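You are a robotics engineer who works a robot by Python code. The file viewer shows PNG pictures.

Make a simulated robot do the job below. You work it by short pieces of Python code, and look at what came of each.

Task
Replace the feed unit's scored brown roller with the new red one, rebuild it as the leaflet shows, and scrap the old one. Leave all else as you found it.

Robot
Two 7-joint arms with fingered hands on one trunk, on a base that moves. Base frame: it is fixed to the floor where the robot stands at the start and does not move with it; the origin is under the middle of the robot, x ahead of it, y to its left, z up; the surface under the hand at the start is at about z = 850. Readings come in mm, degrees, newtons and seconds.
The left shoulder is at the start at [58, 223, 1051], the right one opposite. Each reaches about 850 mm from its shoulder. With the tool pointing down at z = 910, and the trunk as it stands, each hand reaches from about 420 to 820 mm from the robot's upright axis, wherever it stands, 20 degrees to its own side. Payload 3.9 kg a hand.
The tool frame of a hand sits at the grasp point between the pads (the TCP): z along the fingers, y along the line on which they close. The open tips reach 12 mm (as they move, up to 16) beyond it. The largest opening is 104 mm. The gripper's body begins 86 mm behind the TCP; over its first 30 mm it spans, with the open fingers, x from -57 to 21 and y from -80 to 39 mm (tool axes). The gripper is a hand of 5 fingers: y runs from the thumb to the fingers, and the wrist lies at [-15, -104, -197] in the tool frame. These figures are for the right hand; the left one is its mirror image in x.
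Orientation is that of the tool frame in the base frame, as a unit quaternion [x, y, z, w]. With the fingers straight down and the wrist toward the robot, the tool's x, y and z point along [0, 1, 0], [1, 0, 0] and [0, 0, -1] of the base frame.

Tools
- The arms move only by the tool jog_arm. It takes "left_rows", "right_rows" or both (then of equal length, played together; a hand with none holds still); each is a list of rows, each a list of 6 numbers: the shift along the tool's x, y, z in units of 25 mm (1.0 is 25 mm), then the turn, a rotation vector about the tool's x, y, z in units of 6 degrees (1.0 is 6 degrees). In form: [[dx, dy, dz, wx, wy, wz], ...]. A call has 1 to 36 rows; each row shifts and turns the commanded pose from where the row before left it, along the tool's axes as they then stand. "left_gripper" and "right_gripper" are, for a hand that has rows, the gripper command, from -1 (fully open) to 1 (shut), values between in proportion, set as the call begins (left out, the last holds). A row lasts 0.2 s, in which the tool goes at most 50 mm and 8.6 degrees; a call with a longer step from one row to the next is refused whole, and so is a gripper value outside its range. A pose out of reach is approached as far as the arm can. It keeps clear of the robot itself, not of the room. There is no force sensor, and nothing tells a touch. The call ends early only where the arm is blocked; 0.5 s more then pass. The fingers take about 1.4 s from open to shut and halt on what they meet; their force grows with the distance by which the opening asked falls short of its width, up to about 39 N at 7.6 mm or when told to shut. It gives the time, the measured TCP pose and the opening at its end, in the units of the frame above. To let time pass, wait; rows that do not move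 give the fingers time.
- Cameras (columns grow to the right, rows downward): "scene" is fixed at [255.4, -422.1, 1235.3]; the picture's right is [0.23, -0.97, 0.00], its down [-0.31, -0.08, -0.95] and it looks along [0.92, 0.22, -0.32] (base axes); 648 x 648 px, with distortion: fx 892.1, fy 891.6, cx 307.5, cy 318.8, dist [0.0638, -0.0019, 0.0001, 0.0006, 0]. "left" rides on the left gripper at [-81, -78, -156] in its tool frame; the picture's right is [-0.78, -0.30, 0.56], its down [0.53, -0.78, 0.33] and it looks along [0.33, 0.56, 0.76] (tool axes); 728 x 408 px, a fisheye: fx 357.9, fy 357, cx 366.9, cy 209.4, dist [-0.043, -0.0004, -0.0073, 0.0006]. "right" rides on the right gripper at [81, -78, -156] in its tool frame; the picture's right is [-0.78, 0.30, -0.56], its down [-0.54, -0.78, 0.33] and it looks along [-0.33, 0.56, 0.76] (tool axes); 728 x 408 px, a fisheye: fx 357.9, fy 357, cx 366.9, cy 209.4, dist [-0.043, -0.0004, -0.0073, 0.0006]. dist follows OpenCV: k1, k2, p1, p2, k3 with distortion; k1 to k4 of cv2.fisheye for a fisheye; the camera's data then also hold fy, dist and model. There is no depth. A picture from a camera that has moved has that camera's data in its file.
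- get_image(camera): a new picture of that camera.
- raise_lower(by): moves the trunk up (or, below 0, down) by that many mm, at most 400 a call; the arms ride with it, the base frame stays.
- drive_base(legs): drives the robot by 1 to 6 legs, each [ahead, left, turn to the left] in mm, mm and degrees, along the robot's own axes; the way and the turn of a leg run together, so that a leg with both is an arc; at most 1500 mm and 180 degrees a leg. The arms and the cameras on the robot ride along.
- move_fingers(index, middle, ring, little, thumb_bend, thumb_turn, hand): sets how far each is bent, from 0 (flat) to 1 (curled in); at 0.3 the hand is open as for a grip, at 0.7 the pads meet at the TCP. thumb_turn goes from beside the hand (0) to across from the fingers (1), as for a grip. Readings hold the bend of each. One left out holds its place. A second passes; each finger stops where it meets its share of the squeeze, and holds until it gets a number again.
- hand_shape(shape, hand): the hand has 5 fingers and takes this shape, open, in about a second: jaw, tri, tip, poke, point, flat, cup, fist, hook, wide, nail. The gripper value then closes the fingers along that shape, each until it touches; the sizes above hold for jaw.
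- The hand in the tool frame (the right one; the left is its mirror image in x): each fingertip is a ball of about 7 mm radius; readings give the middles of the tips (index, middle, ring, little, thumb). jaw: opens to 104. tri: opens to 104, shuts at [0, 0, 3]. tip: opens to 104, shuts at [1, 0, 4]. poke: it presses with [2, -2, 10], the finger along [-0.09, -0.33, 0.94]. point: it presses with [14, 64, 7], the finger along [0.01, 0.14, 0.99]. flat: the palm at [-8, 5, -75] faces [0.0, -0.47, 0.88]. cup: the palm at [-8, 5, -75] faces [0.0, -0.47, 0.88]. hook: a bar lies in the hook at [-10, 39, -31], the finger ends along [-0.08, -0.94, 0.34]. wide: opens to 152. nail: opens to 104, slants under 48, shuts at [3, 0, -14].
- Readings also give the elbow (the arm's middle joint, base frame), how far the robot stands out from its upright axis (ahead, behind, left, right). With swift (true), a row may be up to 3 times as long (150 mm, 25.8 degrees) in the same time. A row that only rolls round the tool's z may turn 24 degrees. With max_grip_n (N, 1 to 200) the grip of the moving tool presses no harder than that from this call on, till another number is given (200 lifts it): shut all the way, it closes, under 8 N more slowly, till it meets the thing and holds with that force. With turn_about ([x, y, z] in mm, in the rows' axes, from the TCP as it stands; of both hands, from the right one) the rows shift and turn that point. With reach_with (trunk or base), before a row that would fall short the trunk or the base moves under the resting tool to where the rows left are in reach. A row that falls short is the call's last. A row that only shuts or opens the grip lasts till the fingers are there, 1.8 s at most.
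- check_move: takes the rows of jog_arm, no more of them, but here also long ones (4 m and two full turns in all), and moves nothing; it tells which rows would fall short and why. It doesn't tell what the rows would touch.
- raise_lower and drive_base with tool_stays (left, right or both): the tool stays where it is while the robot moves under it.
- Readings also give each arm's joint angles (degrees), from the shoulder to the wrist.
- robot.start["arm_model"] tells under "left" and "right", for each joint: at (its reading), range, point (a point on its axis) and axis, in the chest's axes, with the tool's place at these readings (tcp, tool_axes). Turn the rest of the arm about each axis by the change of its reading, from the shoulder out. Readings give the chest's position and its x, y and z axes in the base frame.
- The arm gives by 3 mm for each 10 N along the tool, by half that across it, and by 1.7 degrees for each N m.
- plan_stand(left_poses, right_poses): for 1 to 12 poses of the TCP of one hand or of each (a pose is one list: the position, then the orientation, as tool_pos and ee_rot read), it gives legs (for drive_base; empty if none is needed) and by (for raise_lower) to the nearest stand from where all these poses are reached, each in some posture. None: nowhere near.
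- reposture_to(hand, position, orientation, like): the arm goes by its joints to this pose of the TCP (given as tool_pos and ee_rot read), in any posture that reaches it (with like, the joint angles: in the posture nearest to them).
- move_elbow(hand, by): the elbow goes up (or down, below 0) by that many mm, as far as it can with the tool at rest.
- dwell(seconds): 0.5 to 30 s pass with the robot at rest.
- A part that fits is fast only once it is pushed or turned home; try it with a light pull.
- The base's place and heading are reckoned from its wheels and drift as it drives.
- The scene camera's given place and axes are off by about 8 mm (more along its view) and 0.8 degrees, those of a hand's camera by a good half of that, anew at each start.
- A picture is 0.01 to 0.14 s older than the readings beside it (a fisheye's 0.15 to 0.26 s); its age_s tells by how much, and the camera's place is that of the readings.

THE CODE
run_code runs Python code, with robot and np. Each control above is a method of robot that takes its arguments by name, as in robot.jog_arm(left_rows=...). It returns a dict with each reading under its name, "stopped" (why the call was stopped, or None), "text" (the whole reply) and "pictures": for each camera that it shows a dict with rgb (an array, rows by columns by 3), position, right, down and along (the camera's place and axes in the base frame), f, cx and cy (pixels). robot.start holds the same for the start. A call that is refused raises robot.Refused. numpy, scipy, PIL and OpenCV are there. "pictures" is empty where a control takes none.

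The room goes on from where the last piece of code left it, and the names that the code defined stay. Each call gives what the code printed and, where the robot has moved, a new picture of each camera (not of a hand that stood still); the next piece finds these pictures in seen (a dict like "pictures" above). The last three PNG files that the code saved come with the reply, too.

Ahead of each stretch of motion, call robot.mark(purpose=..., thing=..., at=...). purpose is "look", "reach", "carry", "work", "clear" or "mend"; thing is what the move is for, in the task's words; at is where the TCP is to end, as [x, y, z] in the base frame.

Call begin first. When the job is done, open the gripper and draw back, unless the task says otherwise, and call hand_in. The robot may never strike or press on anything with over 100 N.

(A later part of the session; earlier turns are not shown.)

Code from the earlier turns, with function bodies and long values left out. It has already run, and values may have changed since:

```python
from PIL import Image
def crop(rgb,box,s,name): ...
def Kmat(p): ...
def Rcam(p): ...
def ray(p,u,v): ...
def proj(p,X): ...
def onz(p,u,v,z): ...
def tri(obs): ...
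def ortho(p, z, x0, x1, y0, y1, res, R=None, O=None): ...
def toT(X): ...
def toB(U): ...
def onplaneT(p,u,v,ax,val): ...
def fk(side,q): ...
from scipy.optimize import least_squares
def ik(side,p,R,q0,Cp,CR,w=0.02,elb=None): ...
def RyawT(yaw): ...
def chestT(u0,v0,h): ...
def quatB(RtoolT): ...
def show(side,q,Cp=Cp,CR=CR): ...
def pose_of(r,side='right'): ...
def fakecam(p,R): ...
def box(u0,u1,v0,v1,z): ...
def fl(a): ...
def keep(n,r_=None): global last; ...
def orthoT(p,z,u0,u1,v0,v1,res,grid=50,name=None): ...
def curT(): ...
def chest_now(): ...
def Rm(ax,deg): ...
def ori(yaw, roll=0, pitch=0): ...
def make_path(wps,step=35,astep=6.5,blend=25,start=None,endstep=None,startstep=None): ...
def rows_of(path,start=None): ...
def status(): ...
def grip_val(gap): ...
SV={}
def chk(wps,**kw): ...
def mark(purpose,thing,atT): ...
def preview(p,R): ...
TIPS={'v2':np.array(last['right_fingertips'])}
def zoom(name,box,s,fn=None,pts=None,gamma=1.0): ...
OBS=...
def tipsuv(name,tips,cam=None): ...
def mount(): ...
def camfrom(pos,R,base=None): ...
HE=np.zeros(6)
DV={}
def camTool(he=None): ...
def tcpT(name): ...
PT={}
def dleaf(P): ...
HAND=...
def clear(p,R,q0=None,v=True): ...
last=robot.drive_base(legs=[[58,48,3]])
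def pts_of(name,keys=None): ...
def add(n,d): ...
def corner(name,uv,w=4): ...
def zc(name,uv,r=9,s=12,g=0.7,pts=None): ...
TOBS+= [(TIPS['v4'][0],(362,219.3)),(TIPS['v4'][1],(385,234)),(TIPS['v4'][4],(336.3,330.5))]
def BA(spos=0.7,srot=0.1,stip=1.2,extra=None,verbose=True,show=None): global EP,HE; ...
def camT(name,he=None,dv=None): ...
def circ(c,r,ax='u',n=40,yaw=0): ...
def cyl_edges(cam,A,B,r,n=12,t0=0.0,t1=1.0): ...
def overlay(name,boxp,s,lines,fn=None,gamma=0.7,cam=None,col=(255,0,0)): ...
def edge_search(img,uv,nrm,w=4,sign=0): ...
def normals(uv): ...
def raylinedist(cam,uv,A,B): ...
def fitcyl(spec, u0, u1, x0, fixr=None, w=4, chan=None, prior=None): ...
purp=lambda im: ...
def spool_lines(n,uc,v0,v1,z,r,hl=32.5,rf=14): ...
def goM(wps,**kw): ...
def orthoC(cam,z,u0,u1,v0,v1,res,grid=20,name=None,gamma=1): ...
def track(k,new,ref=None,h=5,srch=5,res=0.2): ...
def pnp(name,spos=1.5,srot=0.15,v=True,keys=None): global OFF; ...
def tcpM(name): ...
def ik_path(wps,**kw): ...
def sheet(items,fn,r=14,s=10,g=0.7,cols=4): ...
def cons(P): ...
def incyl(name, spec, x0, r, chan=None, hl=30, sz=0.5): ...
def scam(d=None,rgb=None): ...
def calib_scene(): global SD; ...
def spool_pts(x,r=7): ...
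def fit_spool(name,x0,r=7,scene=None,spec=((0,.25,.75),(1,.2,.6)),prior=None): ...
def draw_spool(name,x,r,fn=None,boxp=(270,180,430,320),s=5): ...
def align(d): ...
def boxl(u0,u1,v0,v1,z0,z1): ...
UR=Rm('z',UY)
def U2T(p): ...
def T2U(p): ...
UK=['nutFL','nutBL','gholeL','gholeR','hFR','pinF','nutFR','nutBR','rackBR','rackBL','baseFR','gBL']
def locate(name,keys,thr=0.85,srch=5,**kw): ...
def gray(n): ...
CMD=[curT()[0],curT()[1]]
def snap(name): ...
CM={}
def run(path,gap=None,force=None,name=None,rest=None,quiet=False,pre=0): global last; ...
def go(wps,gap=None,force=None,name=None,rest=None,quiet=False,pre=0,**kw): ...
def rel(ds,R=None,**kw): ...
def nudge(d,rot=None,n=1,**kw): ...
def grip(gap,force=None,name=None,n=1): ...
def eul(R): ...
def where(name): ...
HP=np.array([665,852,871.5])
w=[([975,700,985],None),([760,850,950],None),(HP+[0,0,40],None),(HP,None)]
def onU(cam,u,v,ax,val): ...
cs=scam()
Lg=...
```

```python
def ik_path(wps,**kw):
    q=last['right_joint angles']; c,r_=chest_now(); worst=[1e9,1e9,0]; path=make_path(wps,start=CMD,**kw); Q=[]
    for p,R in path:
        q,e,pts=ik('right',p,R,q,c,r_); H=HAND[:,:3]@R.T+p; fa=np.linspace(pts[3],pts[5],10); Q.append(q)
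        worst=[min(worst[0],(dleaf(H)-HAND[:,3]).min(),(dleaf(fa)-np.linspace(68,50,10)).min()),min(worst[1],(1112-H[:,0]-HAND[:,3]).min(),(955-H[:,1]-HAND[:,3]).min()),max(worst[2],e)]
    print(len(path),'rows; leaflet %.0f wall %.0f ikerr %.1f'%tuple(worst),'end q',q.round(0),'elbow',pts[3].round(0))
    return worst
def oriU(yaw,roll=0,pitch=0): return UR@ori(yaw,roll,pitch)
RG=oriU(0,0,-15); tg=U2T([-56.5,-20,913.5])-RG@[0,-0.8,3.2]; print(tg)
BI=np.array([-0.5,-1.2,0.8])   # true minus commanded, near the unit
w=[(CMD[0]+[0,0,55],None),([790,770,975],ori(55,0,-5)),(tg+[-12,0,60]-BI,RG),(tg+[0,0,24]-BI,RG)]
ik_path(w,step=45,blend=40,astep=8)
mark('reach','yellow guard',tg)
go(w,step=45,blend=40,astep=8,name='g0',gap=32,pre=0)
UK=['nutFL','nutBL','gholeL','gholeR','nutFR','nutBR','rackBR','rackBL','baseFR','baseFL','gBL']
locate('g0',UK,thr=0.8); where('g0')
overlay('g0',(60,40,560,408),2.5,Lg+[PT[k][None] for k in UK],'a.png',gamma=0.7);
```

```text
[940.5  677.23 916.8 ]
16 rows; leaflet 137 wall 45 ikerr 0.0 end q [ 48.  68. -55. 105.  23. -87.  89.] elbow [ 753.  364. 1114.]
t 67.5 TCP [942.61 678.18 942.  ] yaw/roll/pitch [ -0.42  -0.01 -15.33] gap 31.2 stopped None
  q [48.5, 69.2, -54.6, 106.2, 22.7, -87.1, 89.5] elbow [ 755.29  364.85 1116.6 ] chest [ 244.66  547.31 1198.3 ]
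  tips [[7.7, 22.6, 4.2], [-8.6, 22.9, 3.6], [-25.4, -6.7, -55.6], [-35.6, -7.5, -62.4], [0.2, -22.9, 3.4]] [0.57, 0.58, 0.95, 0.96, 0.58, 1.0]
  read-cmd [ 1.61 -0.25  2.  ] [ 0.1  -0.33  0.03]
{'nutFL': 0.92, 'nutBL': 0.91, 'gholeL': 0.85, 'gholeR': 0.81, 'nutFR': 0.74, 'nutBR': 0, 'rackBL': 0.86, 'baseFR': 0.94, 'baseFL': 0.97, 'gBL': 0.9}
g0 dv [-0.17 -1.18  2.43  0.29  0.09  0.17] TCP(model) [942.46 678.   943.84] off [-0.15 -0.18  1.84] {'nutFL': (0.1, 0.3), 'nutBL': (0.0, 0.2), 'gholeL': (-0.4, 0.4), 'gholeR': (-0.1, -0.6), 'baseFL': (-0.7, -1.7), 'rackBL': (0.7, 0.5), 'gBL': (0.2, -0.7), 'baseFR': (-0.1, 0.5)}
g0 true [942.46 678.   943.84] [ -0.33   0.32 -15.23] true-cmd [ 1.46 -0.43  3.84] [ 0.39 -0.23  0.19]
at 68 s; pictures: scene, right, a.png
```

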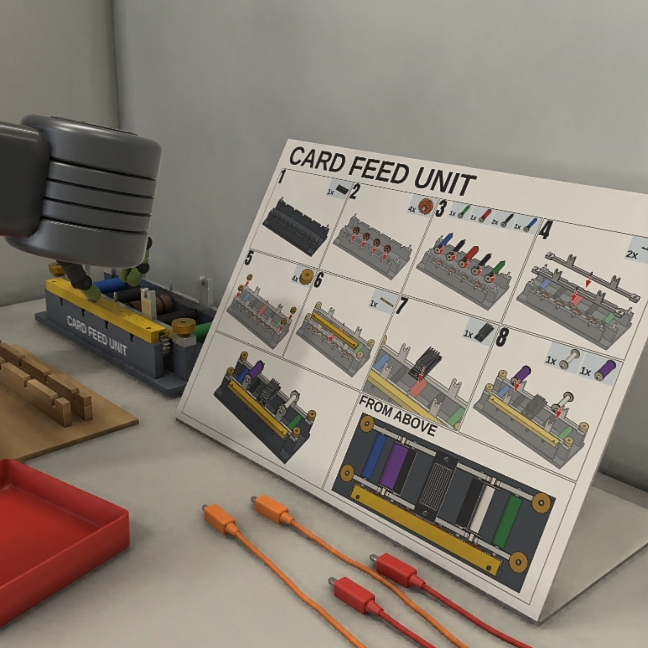

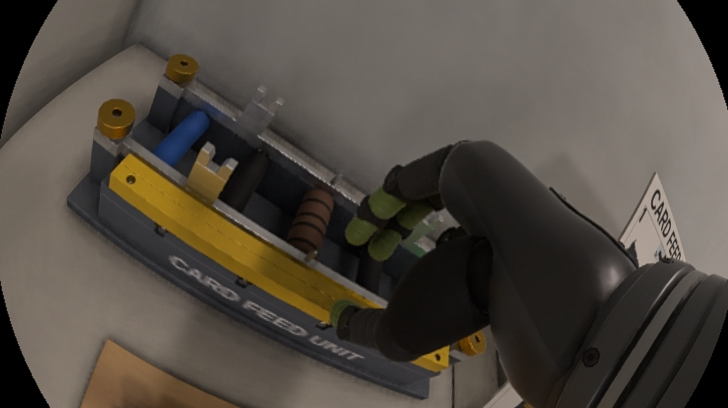

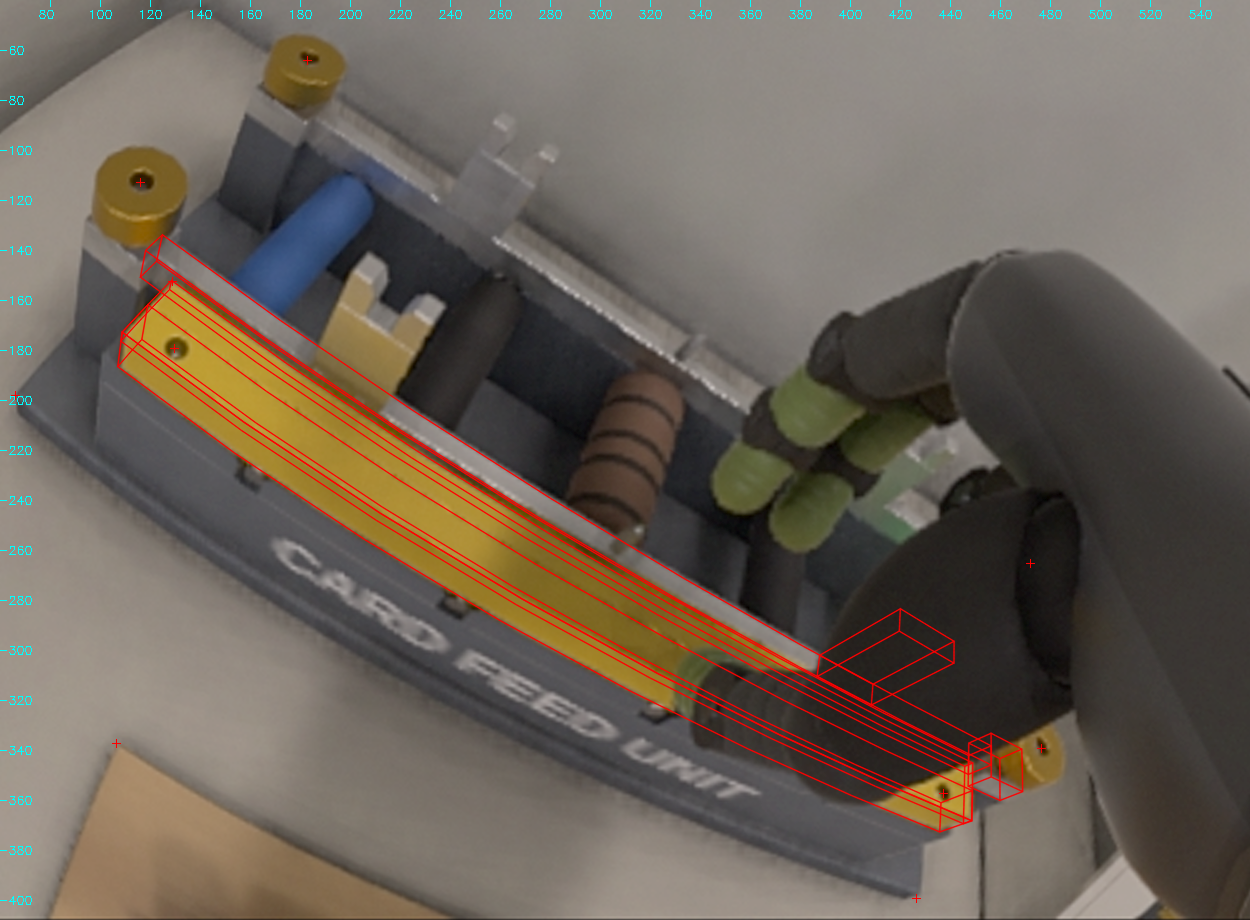

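```python
zoom('g0',(60,45,290,215),6,'a.png',gamma=0.6); zoom('g0',(270,150,500,408),4,'b.png',gamma=0.6); zoom('g0',(60,170,290,350),6,'c.png',gamma=0.6);
```

```text
at 68 s; pictures: a.png, b.png, c.png
```

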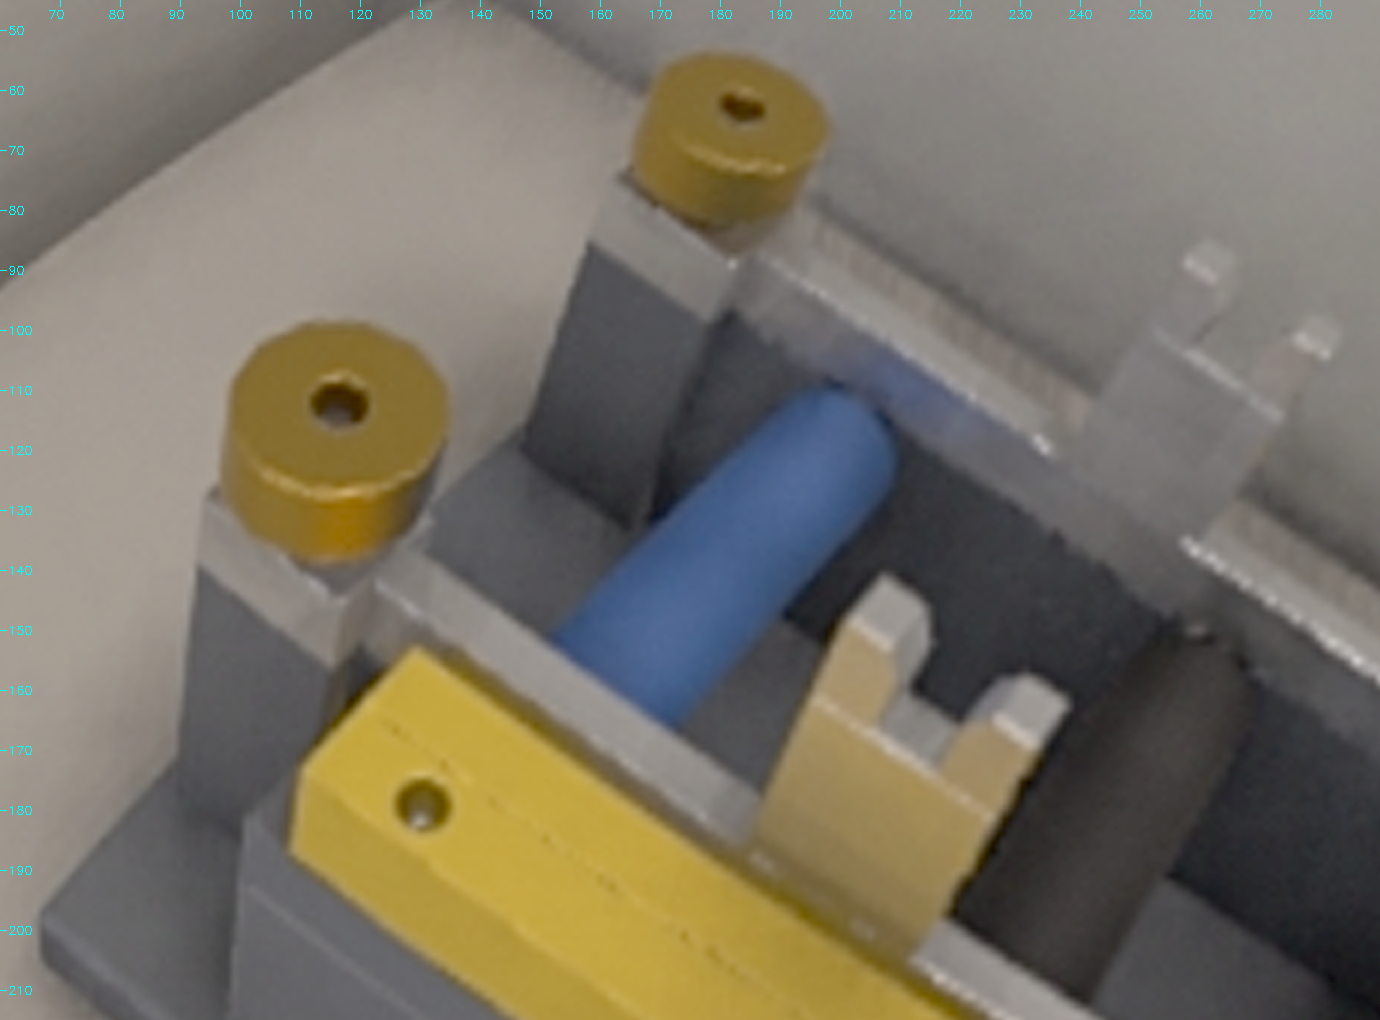

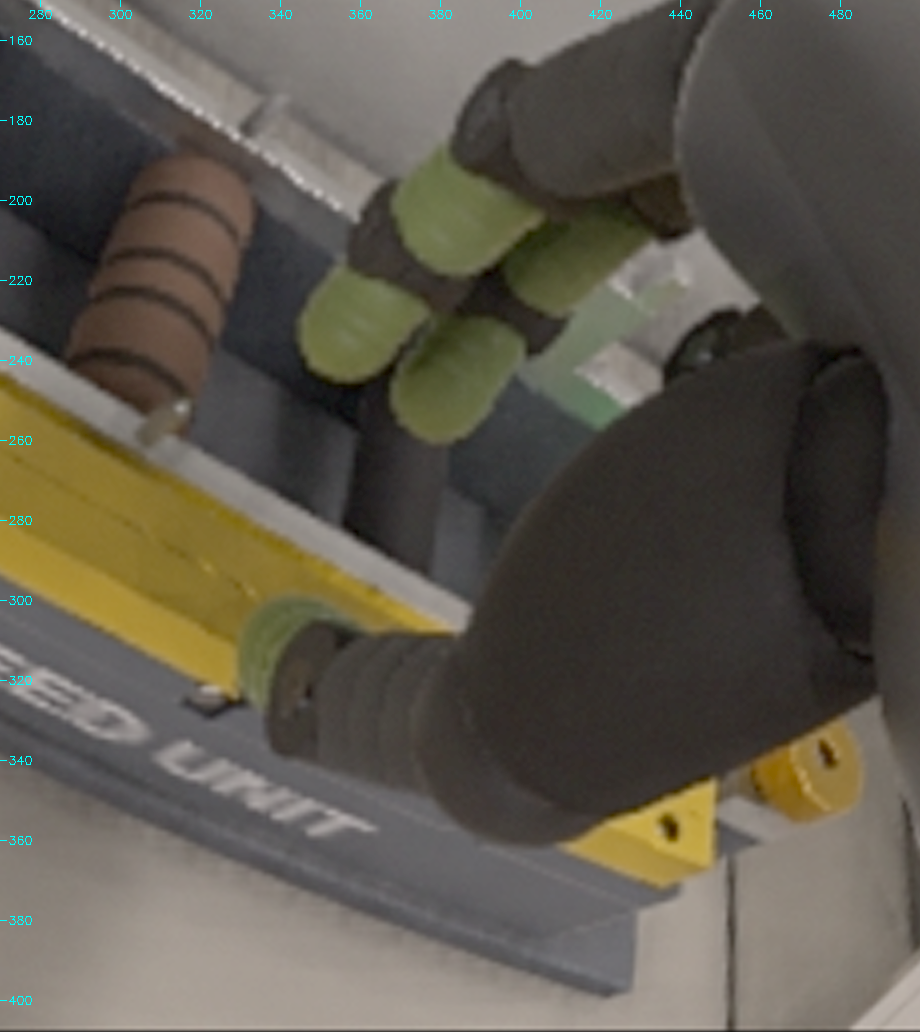

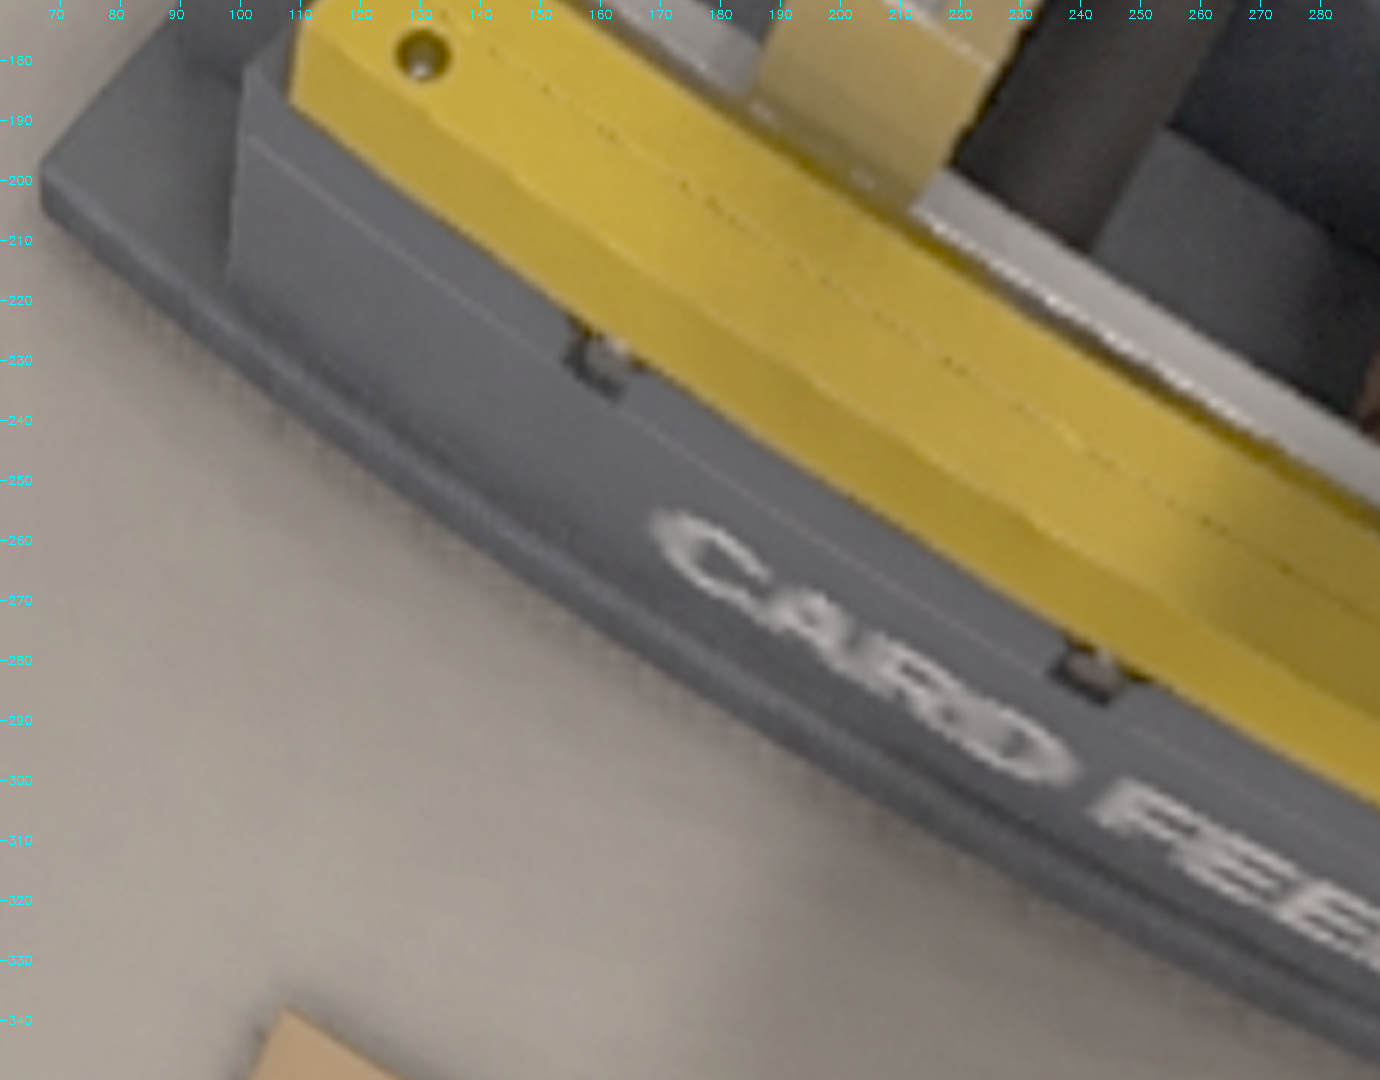

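```python
add('g0',{'nutFL':(116.5,112.1),'nutBL':(183.7,62.9),'gholeL':(130.5,179.3),'gBL':(129.7,152.8),'gFL':(110.2,173.7),'baseFL':(66.8,197.5),'gholeR':(437,357),'nutFR':(476.5,338.3),'pinF':(315.2,252),'rackBL':corner('g0',(107.8,337.7))})
OBS['baseFR'].pop('g0',None)
TOBS+=[(TIPS['g0'][0],(356,234)),(TIPS['g0'][1],(379,249.4)),(TIPS['g0'][4],(343.3,312.5))]
for k in ('finBL','hFR'): OBS.pop(k); PT.pop(k)
for n in ('h0','h0b','w1','p2'):
    for k in OBS: OBS[k].pop(n,None)
STALE=['v1','v2','v3','v4','p0','p2','w0','w1','w3']
from scipy.sparse import lil_matrix
def BA(spos=0.9,srot=0.12,stip=1.2,extra=None,verbose=True,show=None,use=None):
    global HE,EP
    ok=lambda n: use is None or n in use
    keys=[k for k in OBS if sum(ok(n) for n in OBS[k])>=2]; views=sorted({n for k in keys for n in OBS[k] if ok(n)})
    X0=[PT[k] if k in PT else tri([(camT(n),*uv) for n,uv in OBS[k].items()])[0] for k in keys]
    idx={n:[i for i,k in enumerate(keys) if n in OBS[k]] for n in views}
    uvs={n:np.array([OBS[keys[i]][n] for i in idx[n]]) for n in views}
    nv=len(views); o=6+6*nv
    def f(x,ret=False):
        he=x[:6]; dv=x[6:o].reshape(-1,6); X=x[o:].reshape(-1,3); r=[he[:3]/3.5,he[3:]/0.4]; e={}
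        for j,n in enumerate(views):
            k=2.5 if n in STALE else 1
            d=proj(camT(n,he,dv[j]),X[idx[n]])-uvs[n]; e[n]=d; r+= [d.ravel()/0.4,dv[j,:3]/spos/k,dv[j,3:]/srot/(1.5 if k>1 else 1)]
        d=proj(camTool(he),np.array([t for t,_ in TOBS]))-np.array([u for _,u in TOBS]); r.append(d.ravel()/stip); e['tips']=d
        if extra: r.append(np.array(extra(dict(zip(keys,X)))))
        return e if ret else np.concatenate(r)
    s=least_squares(f,np.r_[HE,np.ravel([DV.get(n,np.zeros(6)) for n in views]),np.ravel(X0)],loss='soft_l1',f_scale=2,max_nfev=15)
    x=s.x; HE=x[:6].copy()
    for j,n in enumerate(views): DV[n]=x[6+6*j:12+6*j].copy()
    X=x[o:].reshape(-1,3); PT.update(dict(zip(keys,X)))
    if verbose:
        sd=np.sqrt(np.diag(np.linalg.inv(s.jac.T@s.jac)))
        print('HE',HE,'sd',sd[:6],'cost',round(s.cost,1)); e=f(x,True)
        for j,n in enumerate(views): print(n,'dv',DV[n],'rms',np.sqrt((e[n]**2).mean()).round(2),'worst',keys[idx[n][np.abs(e[n]).max(1).argmax()]],np.abs(e[n]).max().round(1))
        print('tips rms',np.sqrt((e['tips']**2).mean()).round(2),e['tips'].mean(0))
        for i,k in enumerate(keys):
            if show is None or k in show: print(k,X[i],T2U(X[i]),sd[o+3*i:][:3].round(1),len(OBS[k]))
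BA(extra=cons); calib_scene()
for n in ('w2','h1','h2','h3','g0'):
    p,R=tcpM(n); print(n,p,proj(scam(),TIPS[n][[0,1,4]]@R.T+p).round(1).tolist())
ims=[]
for n in ('h1','h3','g0'):
    p,R=tcpM(n); T=TIPS[n][[0,1,4]]@R.T+p; uv=proj(scam(),T).mean(0).astype(int)
    ims.append(overlay(SV[n],(uv[0]-35,uv[1]-30,uv[0]+35,uv[1]+30),7,[t[None] for t in T],cam=scam(),gamma=0.6))
Image.fromarray(np.hstack(ims)).save('a.png')
```

```text
HE [1.05 1.72 1.82 0.28 0.61 0.23] sd [0.53 0.65 0.87 0.17 0.15 0.16] cost 67.0
g0 dv [-0.71 -0.02  1.31 -0.02  0.02  0.01] rms 0.3 worst rackBL 0.7
h1 dv [ 0.89 -0.53  0.05 -0.04 -0.08 -0.01] rms 0.18 worst gholeL 0.3
h2 dv [-0.28 -0.36 -0.3   0.02 -0.   -0.01] rms 0.19 worst rackBL 0.4
h3 dv [ 0.16  0.57 -0.84  0.   -0.01 -0.02] rms 0.26 worst gBL 0.5
p0 dv [ 0.24 -0.83 -0.31  0.04  0.13 -0.08] rms 0.25 worst rackBL 0.5
v1 dv [ 0.55 -0.21  0.88 -0.02 -0.03  0.03] rms 0.43 worst baseFL 1.1
v2 dv [0.13 1.15 0.15 0.03 0.04 0.1 ] rms 0.43 worst rackBL 1.1
v3 dv [-1.1   3.26 -1.06  0.02 -0.04 -0.02] rms 0.26 worst rackBL 0.5
v4 dv [-1.45  0.01 -0.35 -0.06  0.12 -0.09] rms 0.33 worst rackBL 0.9
w0 dv [ 0.12 -0.95 -0.67  0.11 -0.02  0.05] rms 0.27 worst gFR 1.1
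w2 dv [ 0.11  0.05  0.21  0.01 -0.    0.05] rms 0.2 worst rackBL 0.5
w3 dv [ 0.6  -0.03 -0.31  0.05 -0.06 -0.09] rms 0.16 worst rackBR 0.3
tips rms 0.8 [-0.04 -0.04]
nutFL [959.5  841.84 924.81] [-38.79 144.75 924.81] [0.8 1.1 1.2] 12
nutBL [1035.08  841.21  924.88] [ 36.8  144.69 924.88] [1.  1.2 1.2] 6
gholeL [936.13 809.16 913.5 ] [-61.92 111.89 913.5 ] [0.7 1.  1.2] 12
gholeR [934.41 585.05 913.58] [ -61.95 -112.22  913.58] [0.7 0.6 1.2] 6
pinF [958.01 697.06 921.61] [-39.19  -0.03 921.61] [0.6 0.5 1.1] 10
baseFL [928.92 856.57 859.83] [-69.48 159.25 859.83] [0.9 1.4 1.8] 5
gBR [948.42 572.33 913.65] [ -47.85 -124.83  913.65] [0.8 0.7 1.2] 3
gFR [928.55 572.62 913.28] [ -67.72 -124.69  913.28] [0.8 0.7 1.2] 3
rackBL [869.18 783.15 853.7 ] [-128.66   85.39  853.7 ] [0.8 1.  1.5] 12
rackBR [871.92 506.14 853.82] [-123.84 -191.6   853.82] [1.  1.1 1.6] 5
gFL [931.79 821.05 913.3 ] [-66.34 123.75 913.3 ] [0.7 1.1 1.2] 6
gBL [950.66 820.93 913.7 ] [-47.47 123.77 913.7 ] [0.7 1.1 1.2] 9
nutFR [957.22 552.03 924.9 ] [ -38.89 -145.07  924.9 ] [0.8 0.8 1.2] 5
nutBR [1030.89  552.04  929.52] [  34.77 -144.51  929.52] [5.1 1.9 9.5] 2
baseFR [925.5  537.79 859.48] [ -70.51 -159.54  859.48] [0.8 0.9 1.8] 4
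[13.22 -2.61 -2.54 -0.45 -0.55  0.27] {'nutFL': (0.0, -0.2), 'nutFR': (0.8, -0.5), 'gholeL': (-0.1, 0.1), 'gholeR': (0.3, -0.2), 'baseFL': (0.5, -0.5), 'baseFR': (-1.0, 0.6), 'rackBR': (0.6, -0.4), 'pinF': (-0.3, 0.7), 'gFR': (-0.7, 0.2), 'gFL': (-0.3, 0.3)}
w2 [997.33 622.55 937.12] [[167.1, 291.5], [181.5, 290.0], [183.8, 290.2]]
h1 [996.87 696.07 932.4 ] [[124.8, 276.3], [137.8, 274.5], [156.0, 284.5]]
h2 [996.57 696.79 931.44] [[129.0, 278.5], [141.4, 276.9], [151.4, 285.0]]
h3 [995.73 697.96 958.68] [[126.6, 256.5], [139.2, 255.2], [149.0, 260.7]]
g0 [941.87 678.15 943.3 ] [[123.4, 273.9], [130.8, 276.4], [92.6, 291.6]]
at 68 s; pictures: a.png
```

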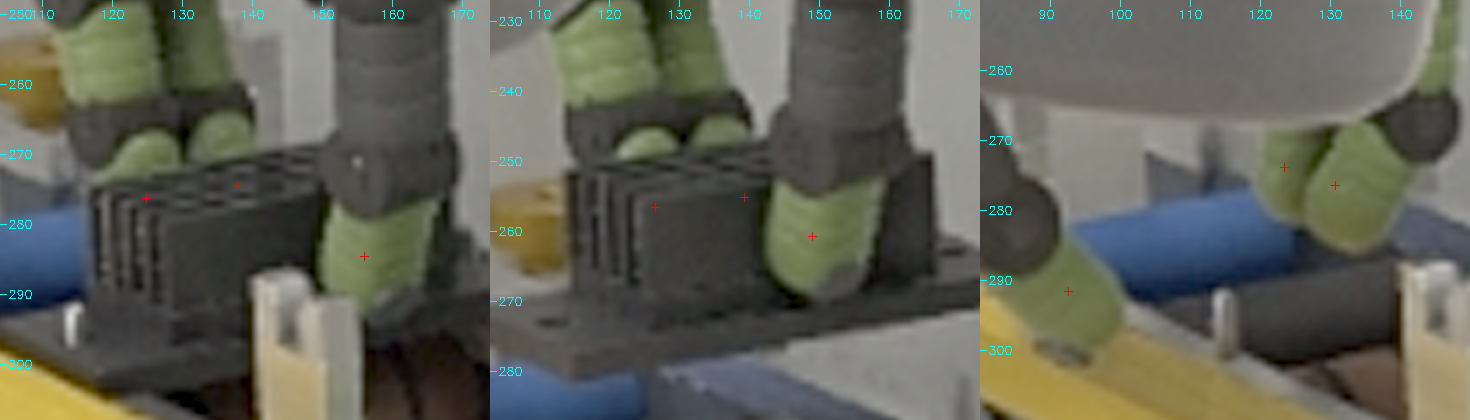

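```python
UO=np.array([996.2,696.8,0]); UY=-0.45; UR=Rm('z',UY)
PT['nutBR']=U2T([37.8,-145,924.9])
RG=oriU(0,0,-14.5); tg=U2T([-56.3,-20,913.7])-RG@[0,-0.3,6.2]; print(tg)
def bias(name):
    p,R=tcpM(name); return p-CM[name][0]
BI=bias('g0'); print(BI)
go([(tg-BI+[0,0,10],RG),(tg-BI,RG)],step=11,blend=5,name='g1')
UK=['nutFL','nutBL','gholeL','gholeR','nutFR','rackBL','baseFL','gBL','pinF']
locate('g1',UK,thr=0.8,spos=1.5); p,R=where('g1'); print('err',p-tg)
zoom('g1',(280,170,480,380),4,'a.png',gamma=0.6); zoom(SV['g1'],(70,265,170,345),9,'b.png',gamma=0.6);
```

```text
[938.48 677.25 919.78]
[ 0.88 -0.28  3.3 ]
t 68.8 TCP [937.08 676.15 918.9 ] yaw/roll/pitch [ -0.39   0.16 -14.5 ] gap 31.2 stopped None
  q [47.8, 68.8, -57.4, 105.4, 21.8, -85.3, 92.4] elbow [ 752.3  364.6 1115.2] chest [ 244.56  547.98 1199.5 ]
  tips [[7.7, 22.6, 4.2], [-8.6, 22.9, 3.6], [-25.4, -6.7, -55.6], [-35.6, -7.5, -62.4], [0.2, -22.9, 3.4]] [0.57, 0.58, 0.95, 0.96, 0.58, 1.0]
  read-cmd [-0.53 -1.38  2.42] [0.26 0.   0.11]
{'nutFL': 0.96, 'nutBL': 0.98, 'gholeL': 0.98, 'gholeR': 0.63, 'nutFR': 0.32, 'rackBL': 0.98, 'baseFL': 0.99, 'gBL': 0.98, 'pinF': 0.74}
g1 dv [ 1.08  1.59 -0.45 -0.09 -0.07  0.16] TCP(model) [938.53 677.86 918.71] off [ 1.46  1.71 -0.19] {'nutFL': (0.1, 0.0), 'nutBL': (0.2, 0.1), 'gholeL': (-0.4, 0.1), 'baseFL': (-0.1, 0.2), 'rackBL': (0.4, -0.2), 'gBL': (-0.1, -0.5)}
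g1 true [938.53 677.86 918.71] [ -0.21   0.12 -14.57] true-cmd [0.93 0.33 2.24] [ 0.17 -0.07  0.27]
err [ 0.05  0.61 -1.07]
at 69 s; pictures: scene, right, a.png, b.png
```

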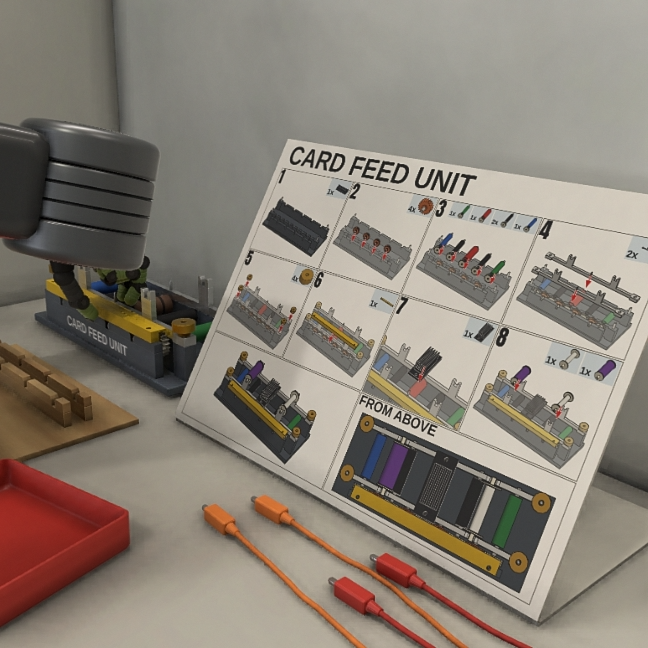

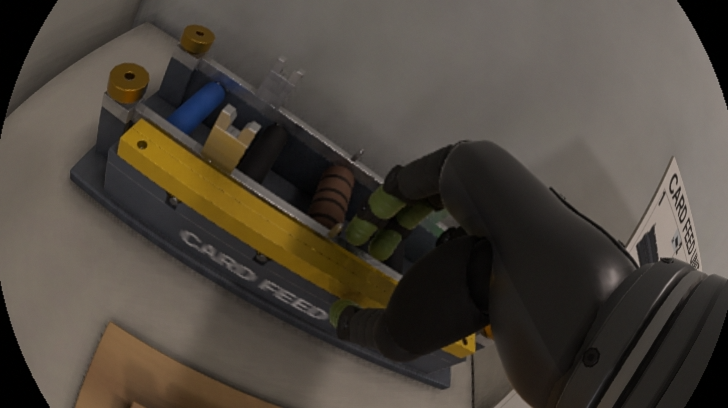

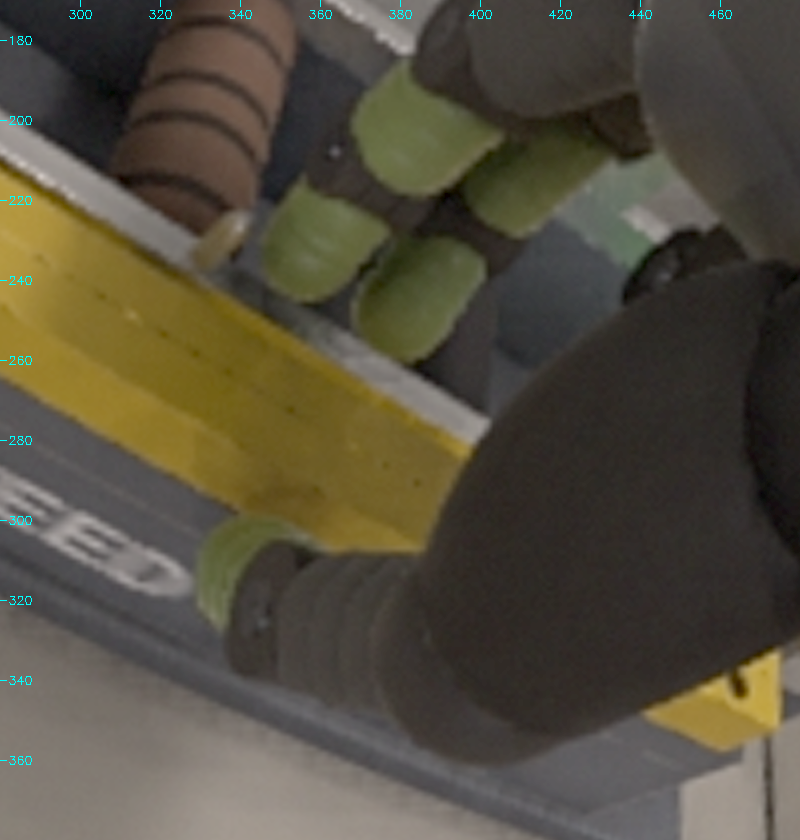

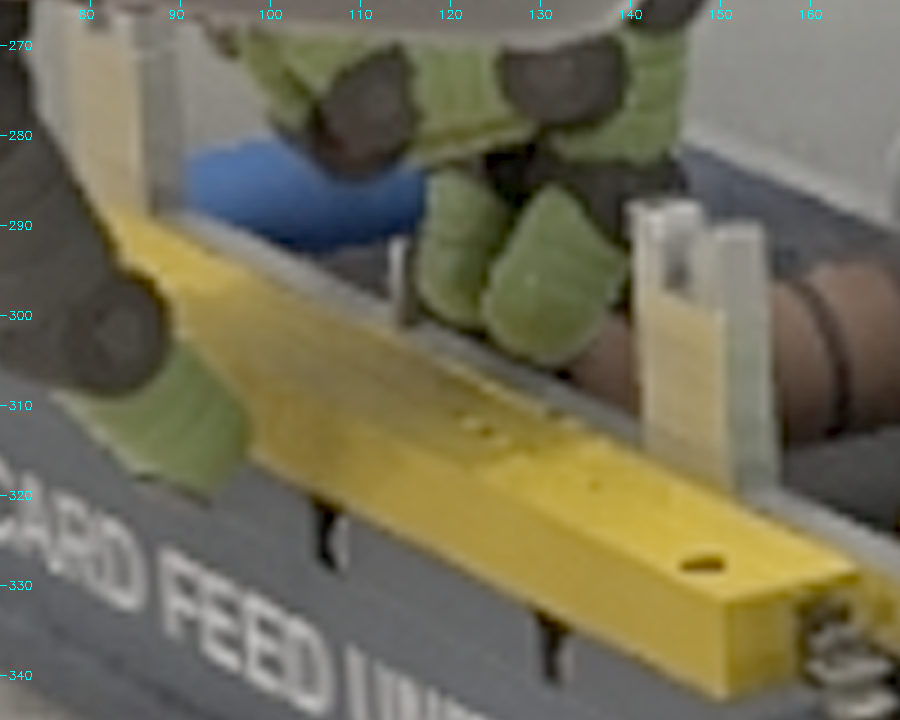

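```python
grip(13,force=14,name='g2')
locate('g2',UK,thr=0.8,spos=1.5); p,R=where('g2')
zoom('g2',(280,170,480,380),4,'a.png',gamma=0.6); zoom(SV['g2'],(70,265,170,345),9,'b.png',gamma=0.6);
```

```text
t 71.0 TCP [937.68 677.55 919.6 ] yaw/roll/pitch [ -0.38   0.06 -14.7 ] gap 12.5 stopped None
  q [47.8, 68.7, -57.4, 105.2, 21.8, -85.3, 92.2] elbow [ 752.3  364.6 1115.2] chest [ 243.44  547.32 1198.  ]
  tips [[9.7, 9.8, 4.3], [-9.0, 11.8, 4.5], [-25.1, -5.2, -64.1], [-36.9, -4.7, -68.8], [-0.4, -14.4, 2.0]] [0.68, 0.66, 1.0, 1.0, 0.64, 1.0]
  read-cmd [0.08 0.02 3.12] [ 0.15 -0.2   0.1 ]
{'nutFL': 0.98, 'nutBL': 0.98, 'gholeL': 0.94, 'gholeR': 0.91, 'nutFR': 0.21, 'rackBL': 0.99, 'baseFL': 0.99, 'gBL': 0.98, 'pinF': 0.63}
g2 dv [-0.91  0.35 -0.58  0.14 -0.25 -0.23] TCP(model) [937.01 677.76 919.31] off [-0.68  0.22 -0.29] {'nutFL': (0.6, -0.4), 'nutBL': (-0.3, -0.0), 'gholeL': (-1.9, 2.4), 'gholeR': (-0.0, 0.6), 'baseFL': (0.1, 0.2), 'rackBL': (1.7, -0.5), 'gBL': (-0.1, -2.0)}
g2 true [937.01 677.76 919.31] [ -0.64   0.14 -14.94] true-cmd [-0.6   0.23  2.84] [ 0.3  -0.44 -0.13]
at 71 s; pictures: scene, right, a.png, b.png
```

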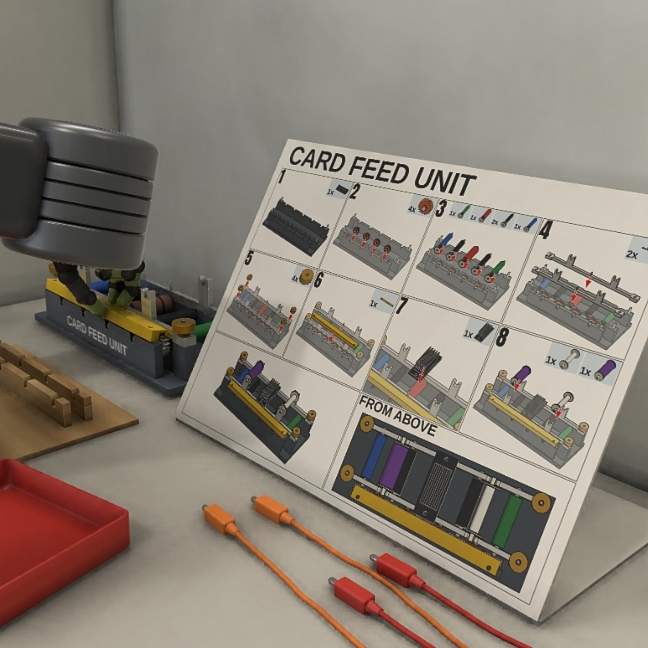

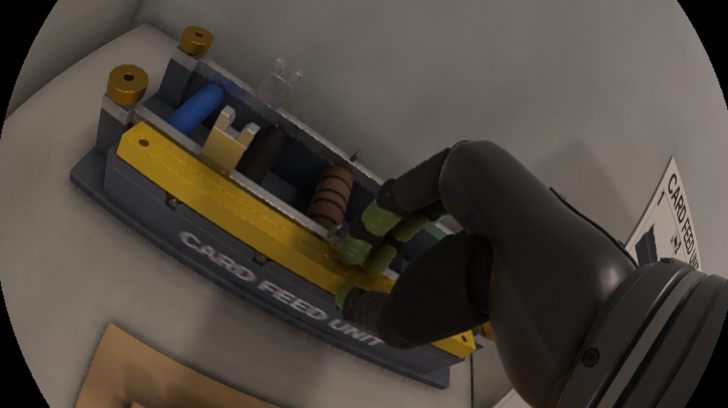

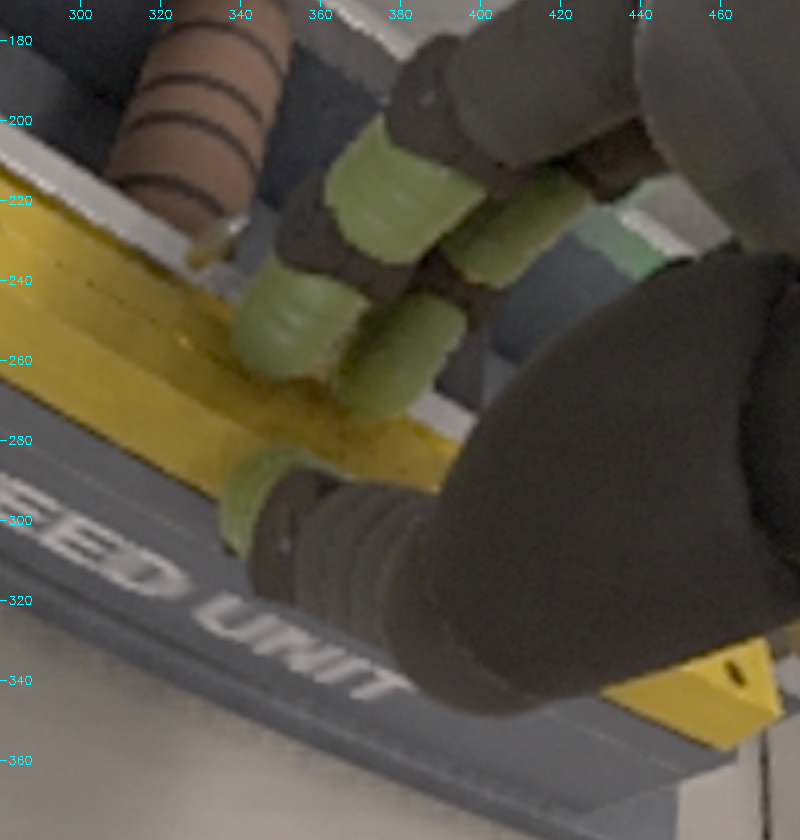

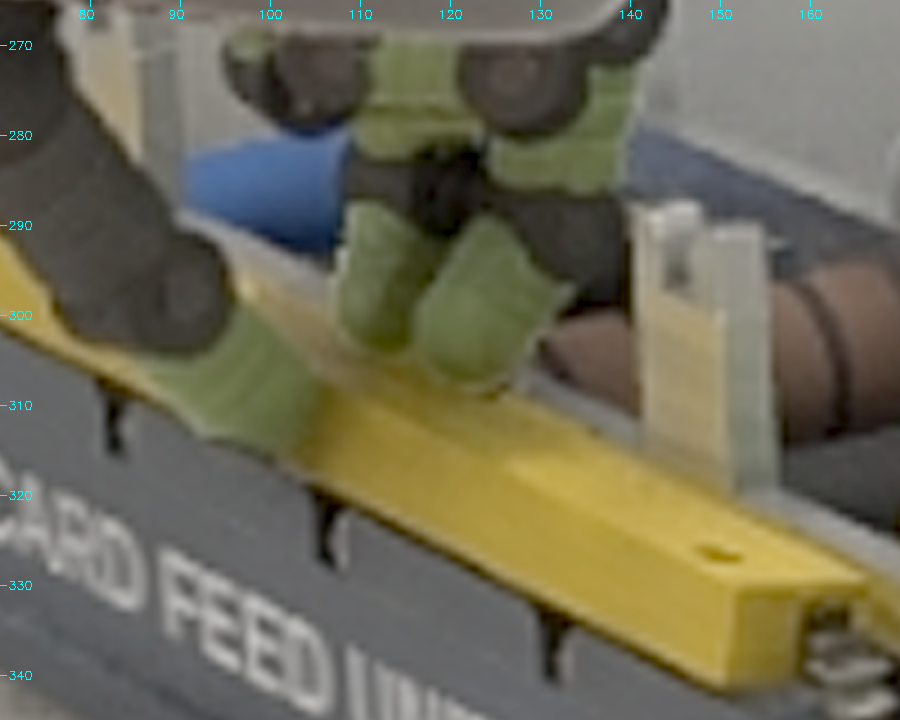

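```python
for k in ('gholeL','gholeR','gBL'): OBS[k].pop('g2',None)
pnp('g2',spos=1.2,srot=0.12)
def sph(cam,c,r,n=30):
    d=c-cam['position']; d/=np.linalg.norm(d); a=np.cross(d,[0,0,1]); a/=np.linalg.norm(a); b=np.cross(d,a); t=np.linspace(0,2*np.pi,n)[:,None]
    return c+r*(a*np.cos(t)+b*np.sin(t))
ims=[]
for n in ('g1','g2'):
    p,R=tcpM(n); T=TIPS[n][[0,1,4]]; C=(T+[0,0,2.7])@R.T+p; print(n,T2U(C))
    Ls=[sph(scam(),c,7) for c in C]+[U2T([[-41.5,-50,910.3],[-41.5,10,910.3]]),U2T([[-34.6,-50,910.3],[-34.6,10,910.3]]),U2T([[-46.7,-50,913.5],[-46.7,10,913.5]]),U2T([[-66,-50,913.5],[-66,10,913.5]])]
    ims.append(overlay(SV[n],(75,280,145,330),11,Ls,cam=scam(),gamma=0.6))
Image.fromarray(np.hstack(ims)).save('a.png')
ims=[]
for n in ('g1','g2'):
    p,R=tcpM(n); T=TIPS[n][[0,1,4]]; C=(T+[0,0,2.7])@R.T+p; cam=camT(n)
    Ls=[sph(cam,c,7) for c in C]+[U2T([[-41.5,-50,910.3],[-41.5,10,910.3]]),U2T([[-34.6,-50,910.3],[-34.6,10,910.3]]),U2T([[-46.7,-50,913.5],[-46.7,10,913.5]]),U2T([[-66,-50,913.5],[-66,10,913.5]])]
    ims.append(overlay(n,(310,210,420,330),7,Ls,gamma=0.6))
Image.fromarray(np.hstack(ims)).save('b.png')
```

```text
g2 dv [ 0.56 -0.04  0.17 -0.01 -0.01  0.07] TCP(model) [938.36 677.63 919.81] off [0.68 0.08 0.21] {'nutFL': (0.0, -0.1), 'nutBL': (-0.0, 0.0), 'baseFL': (-0.4, 0.1), 'rackBL': (0.3, -0.2)}
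g1 [[-33.94 -11.58 917.74]
 [-33.73 -27.88 918.35]
 [-78.15 -19.25 907.05]]
g2 [[-46.46  -9.88 915.55]
 [-44.42 -28.57 915.82]
 [-70.42 -20.04 911.6 ]]
at 71 s; pictures: a.png, b.png
```

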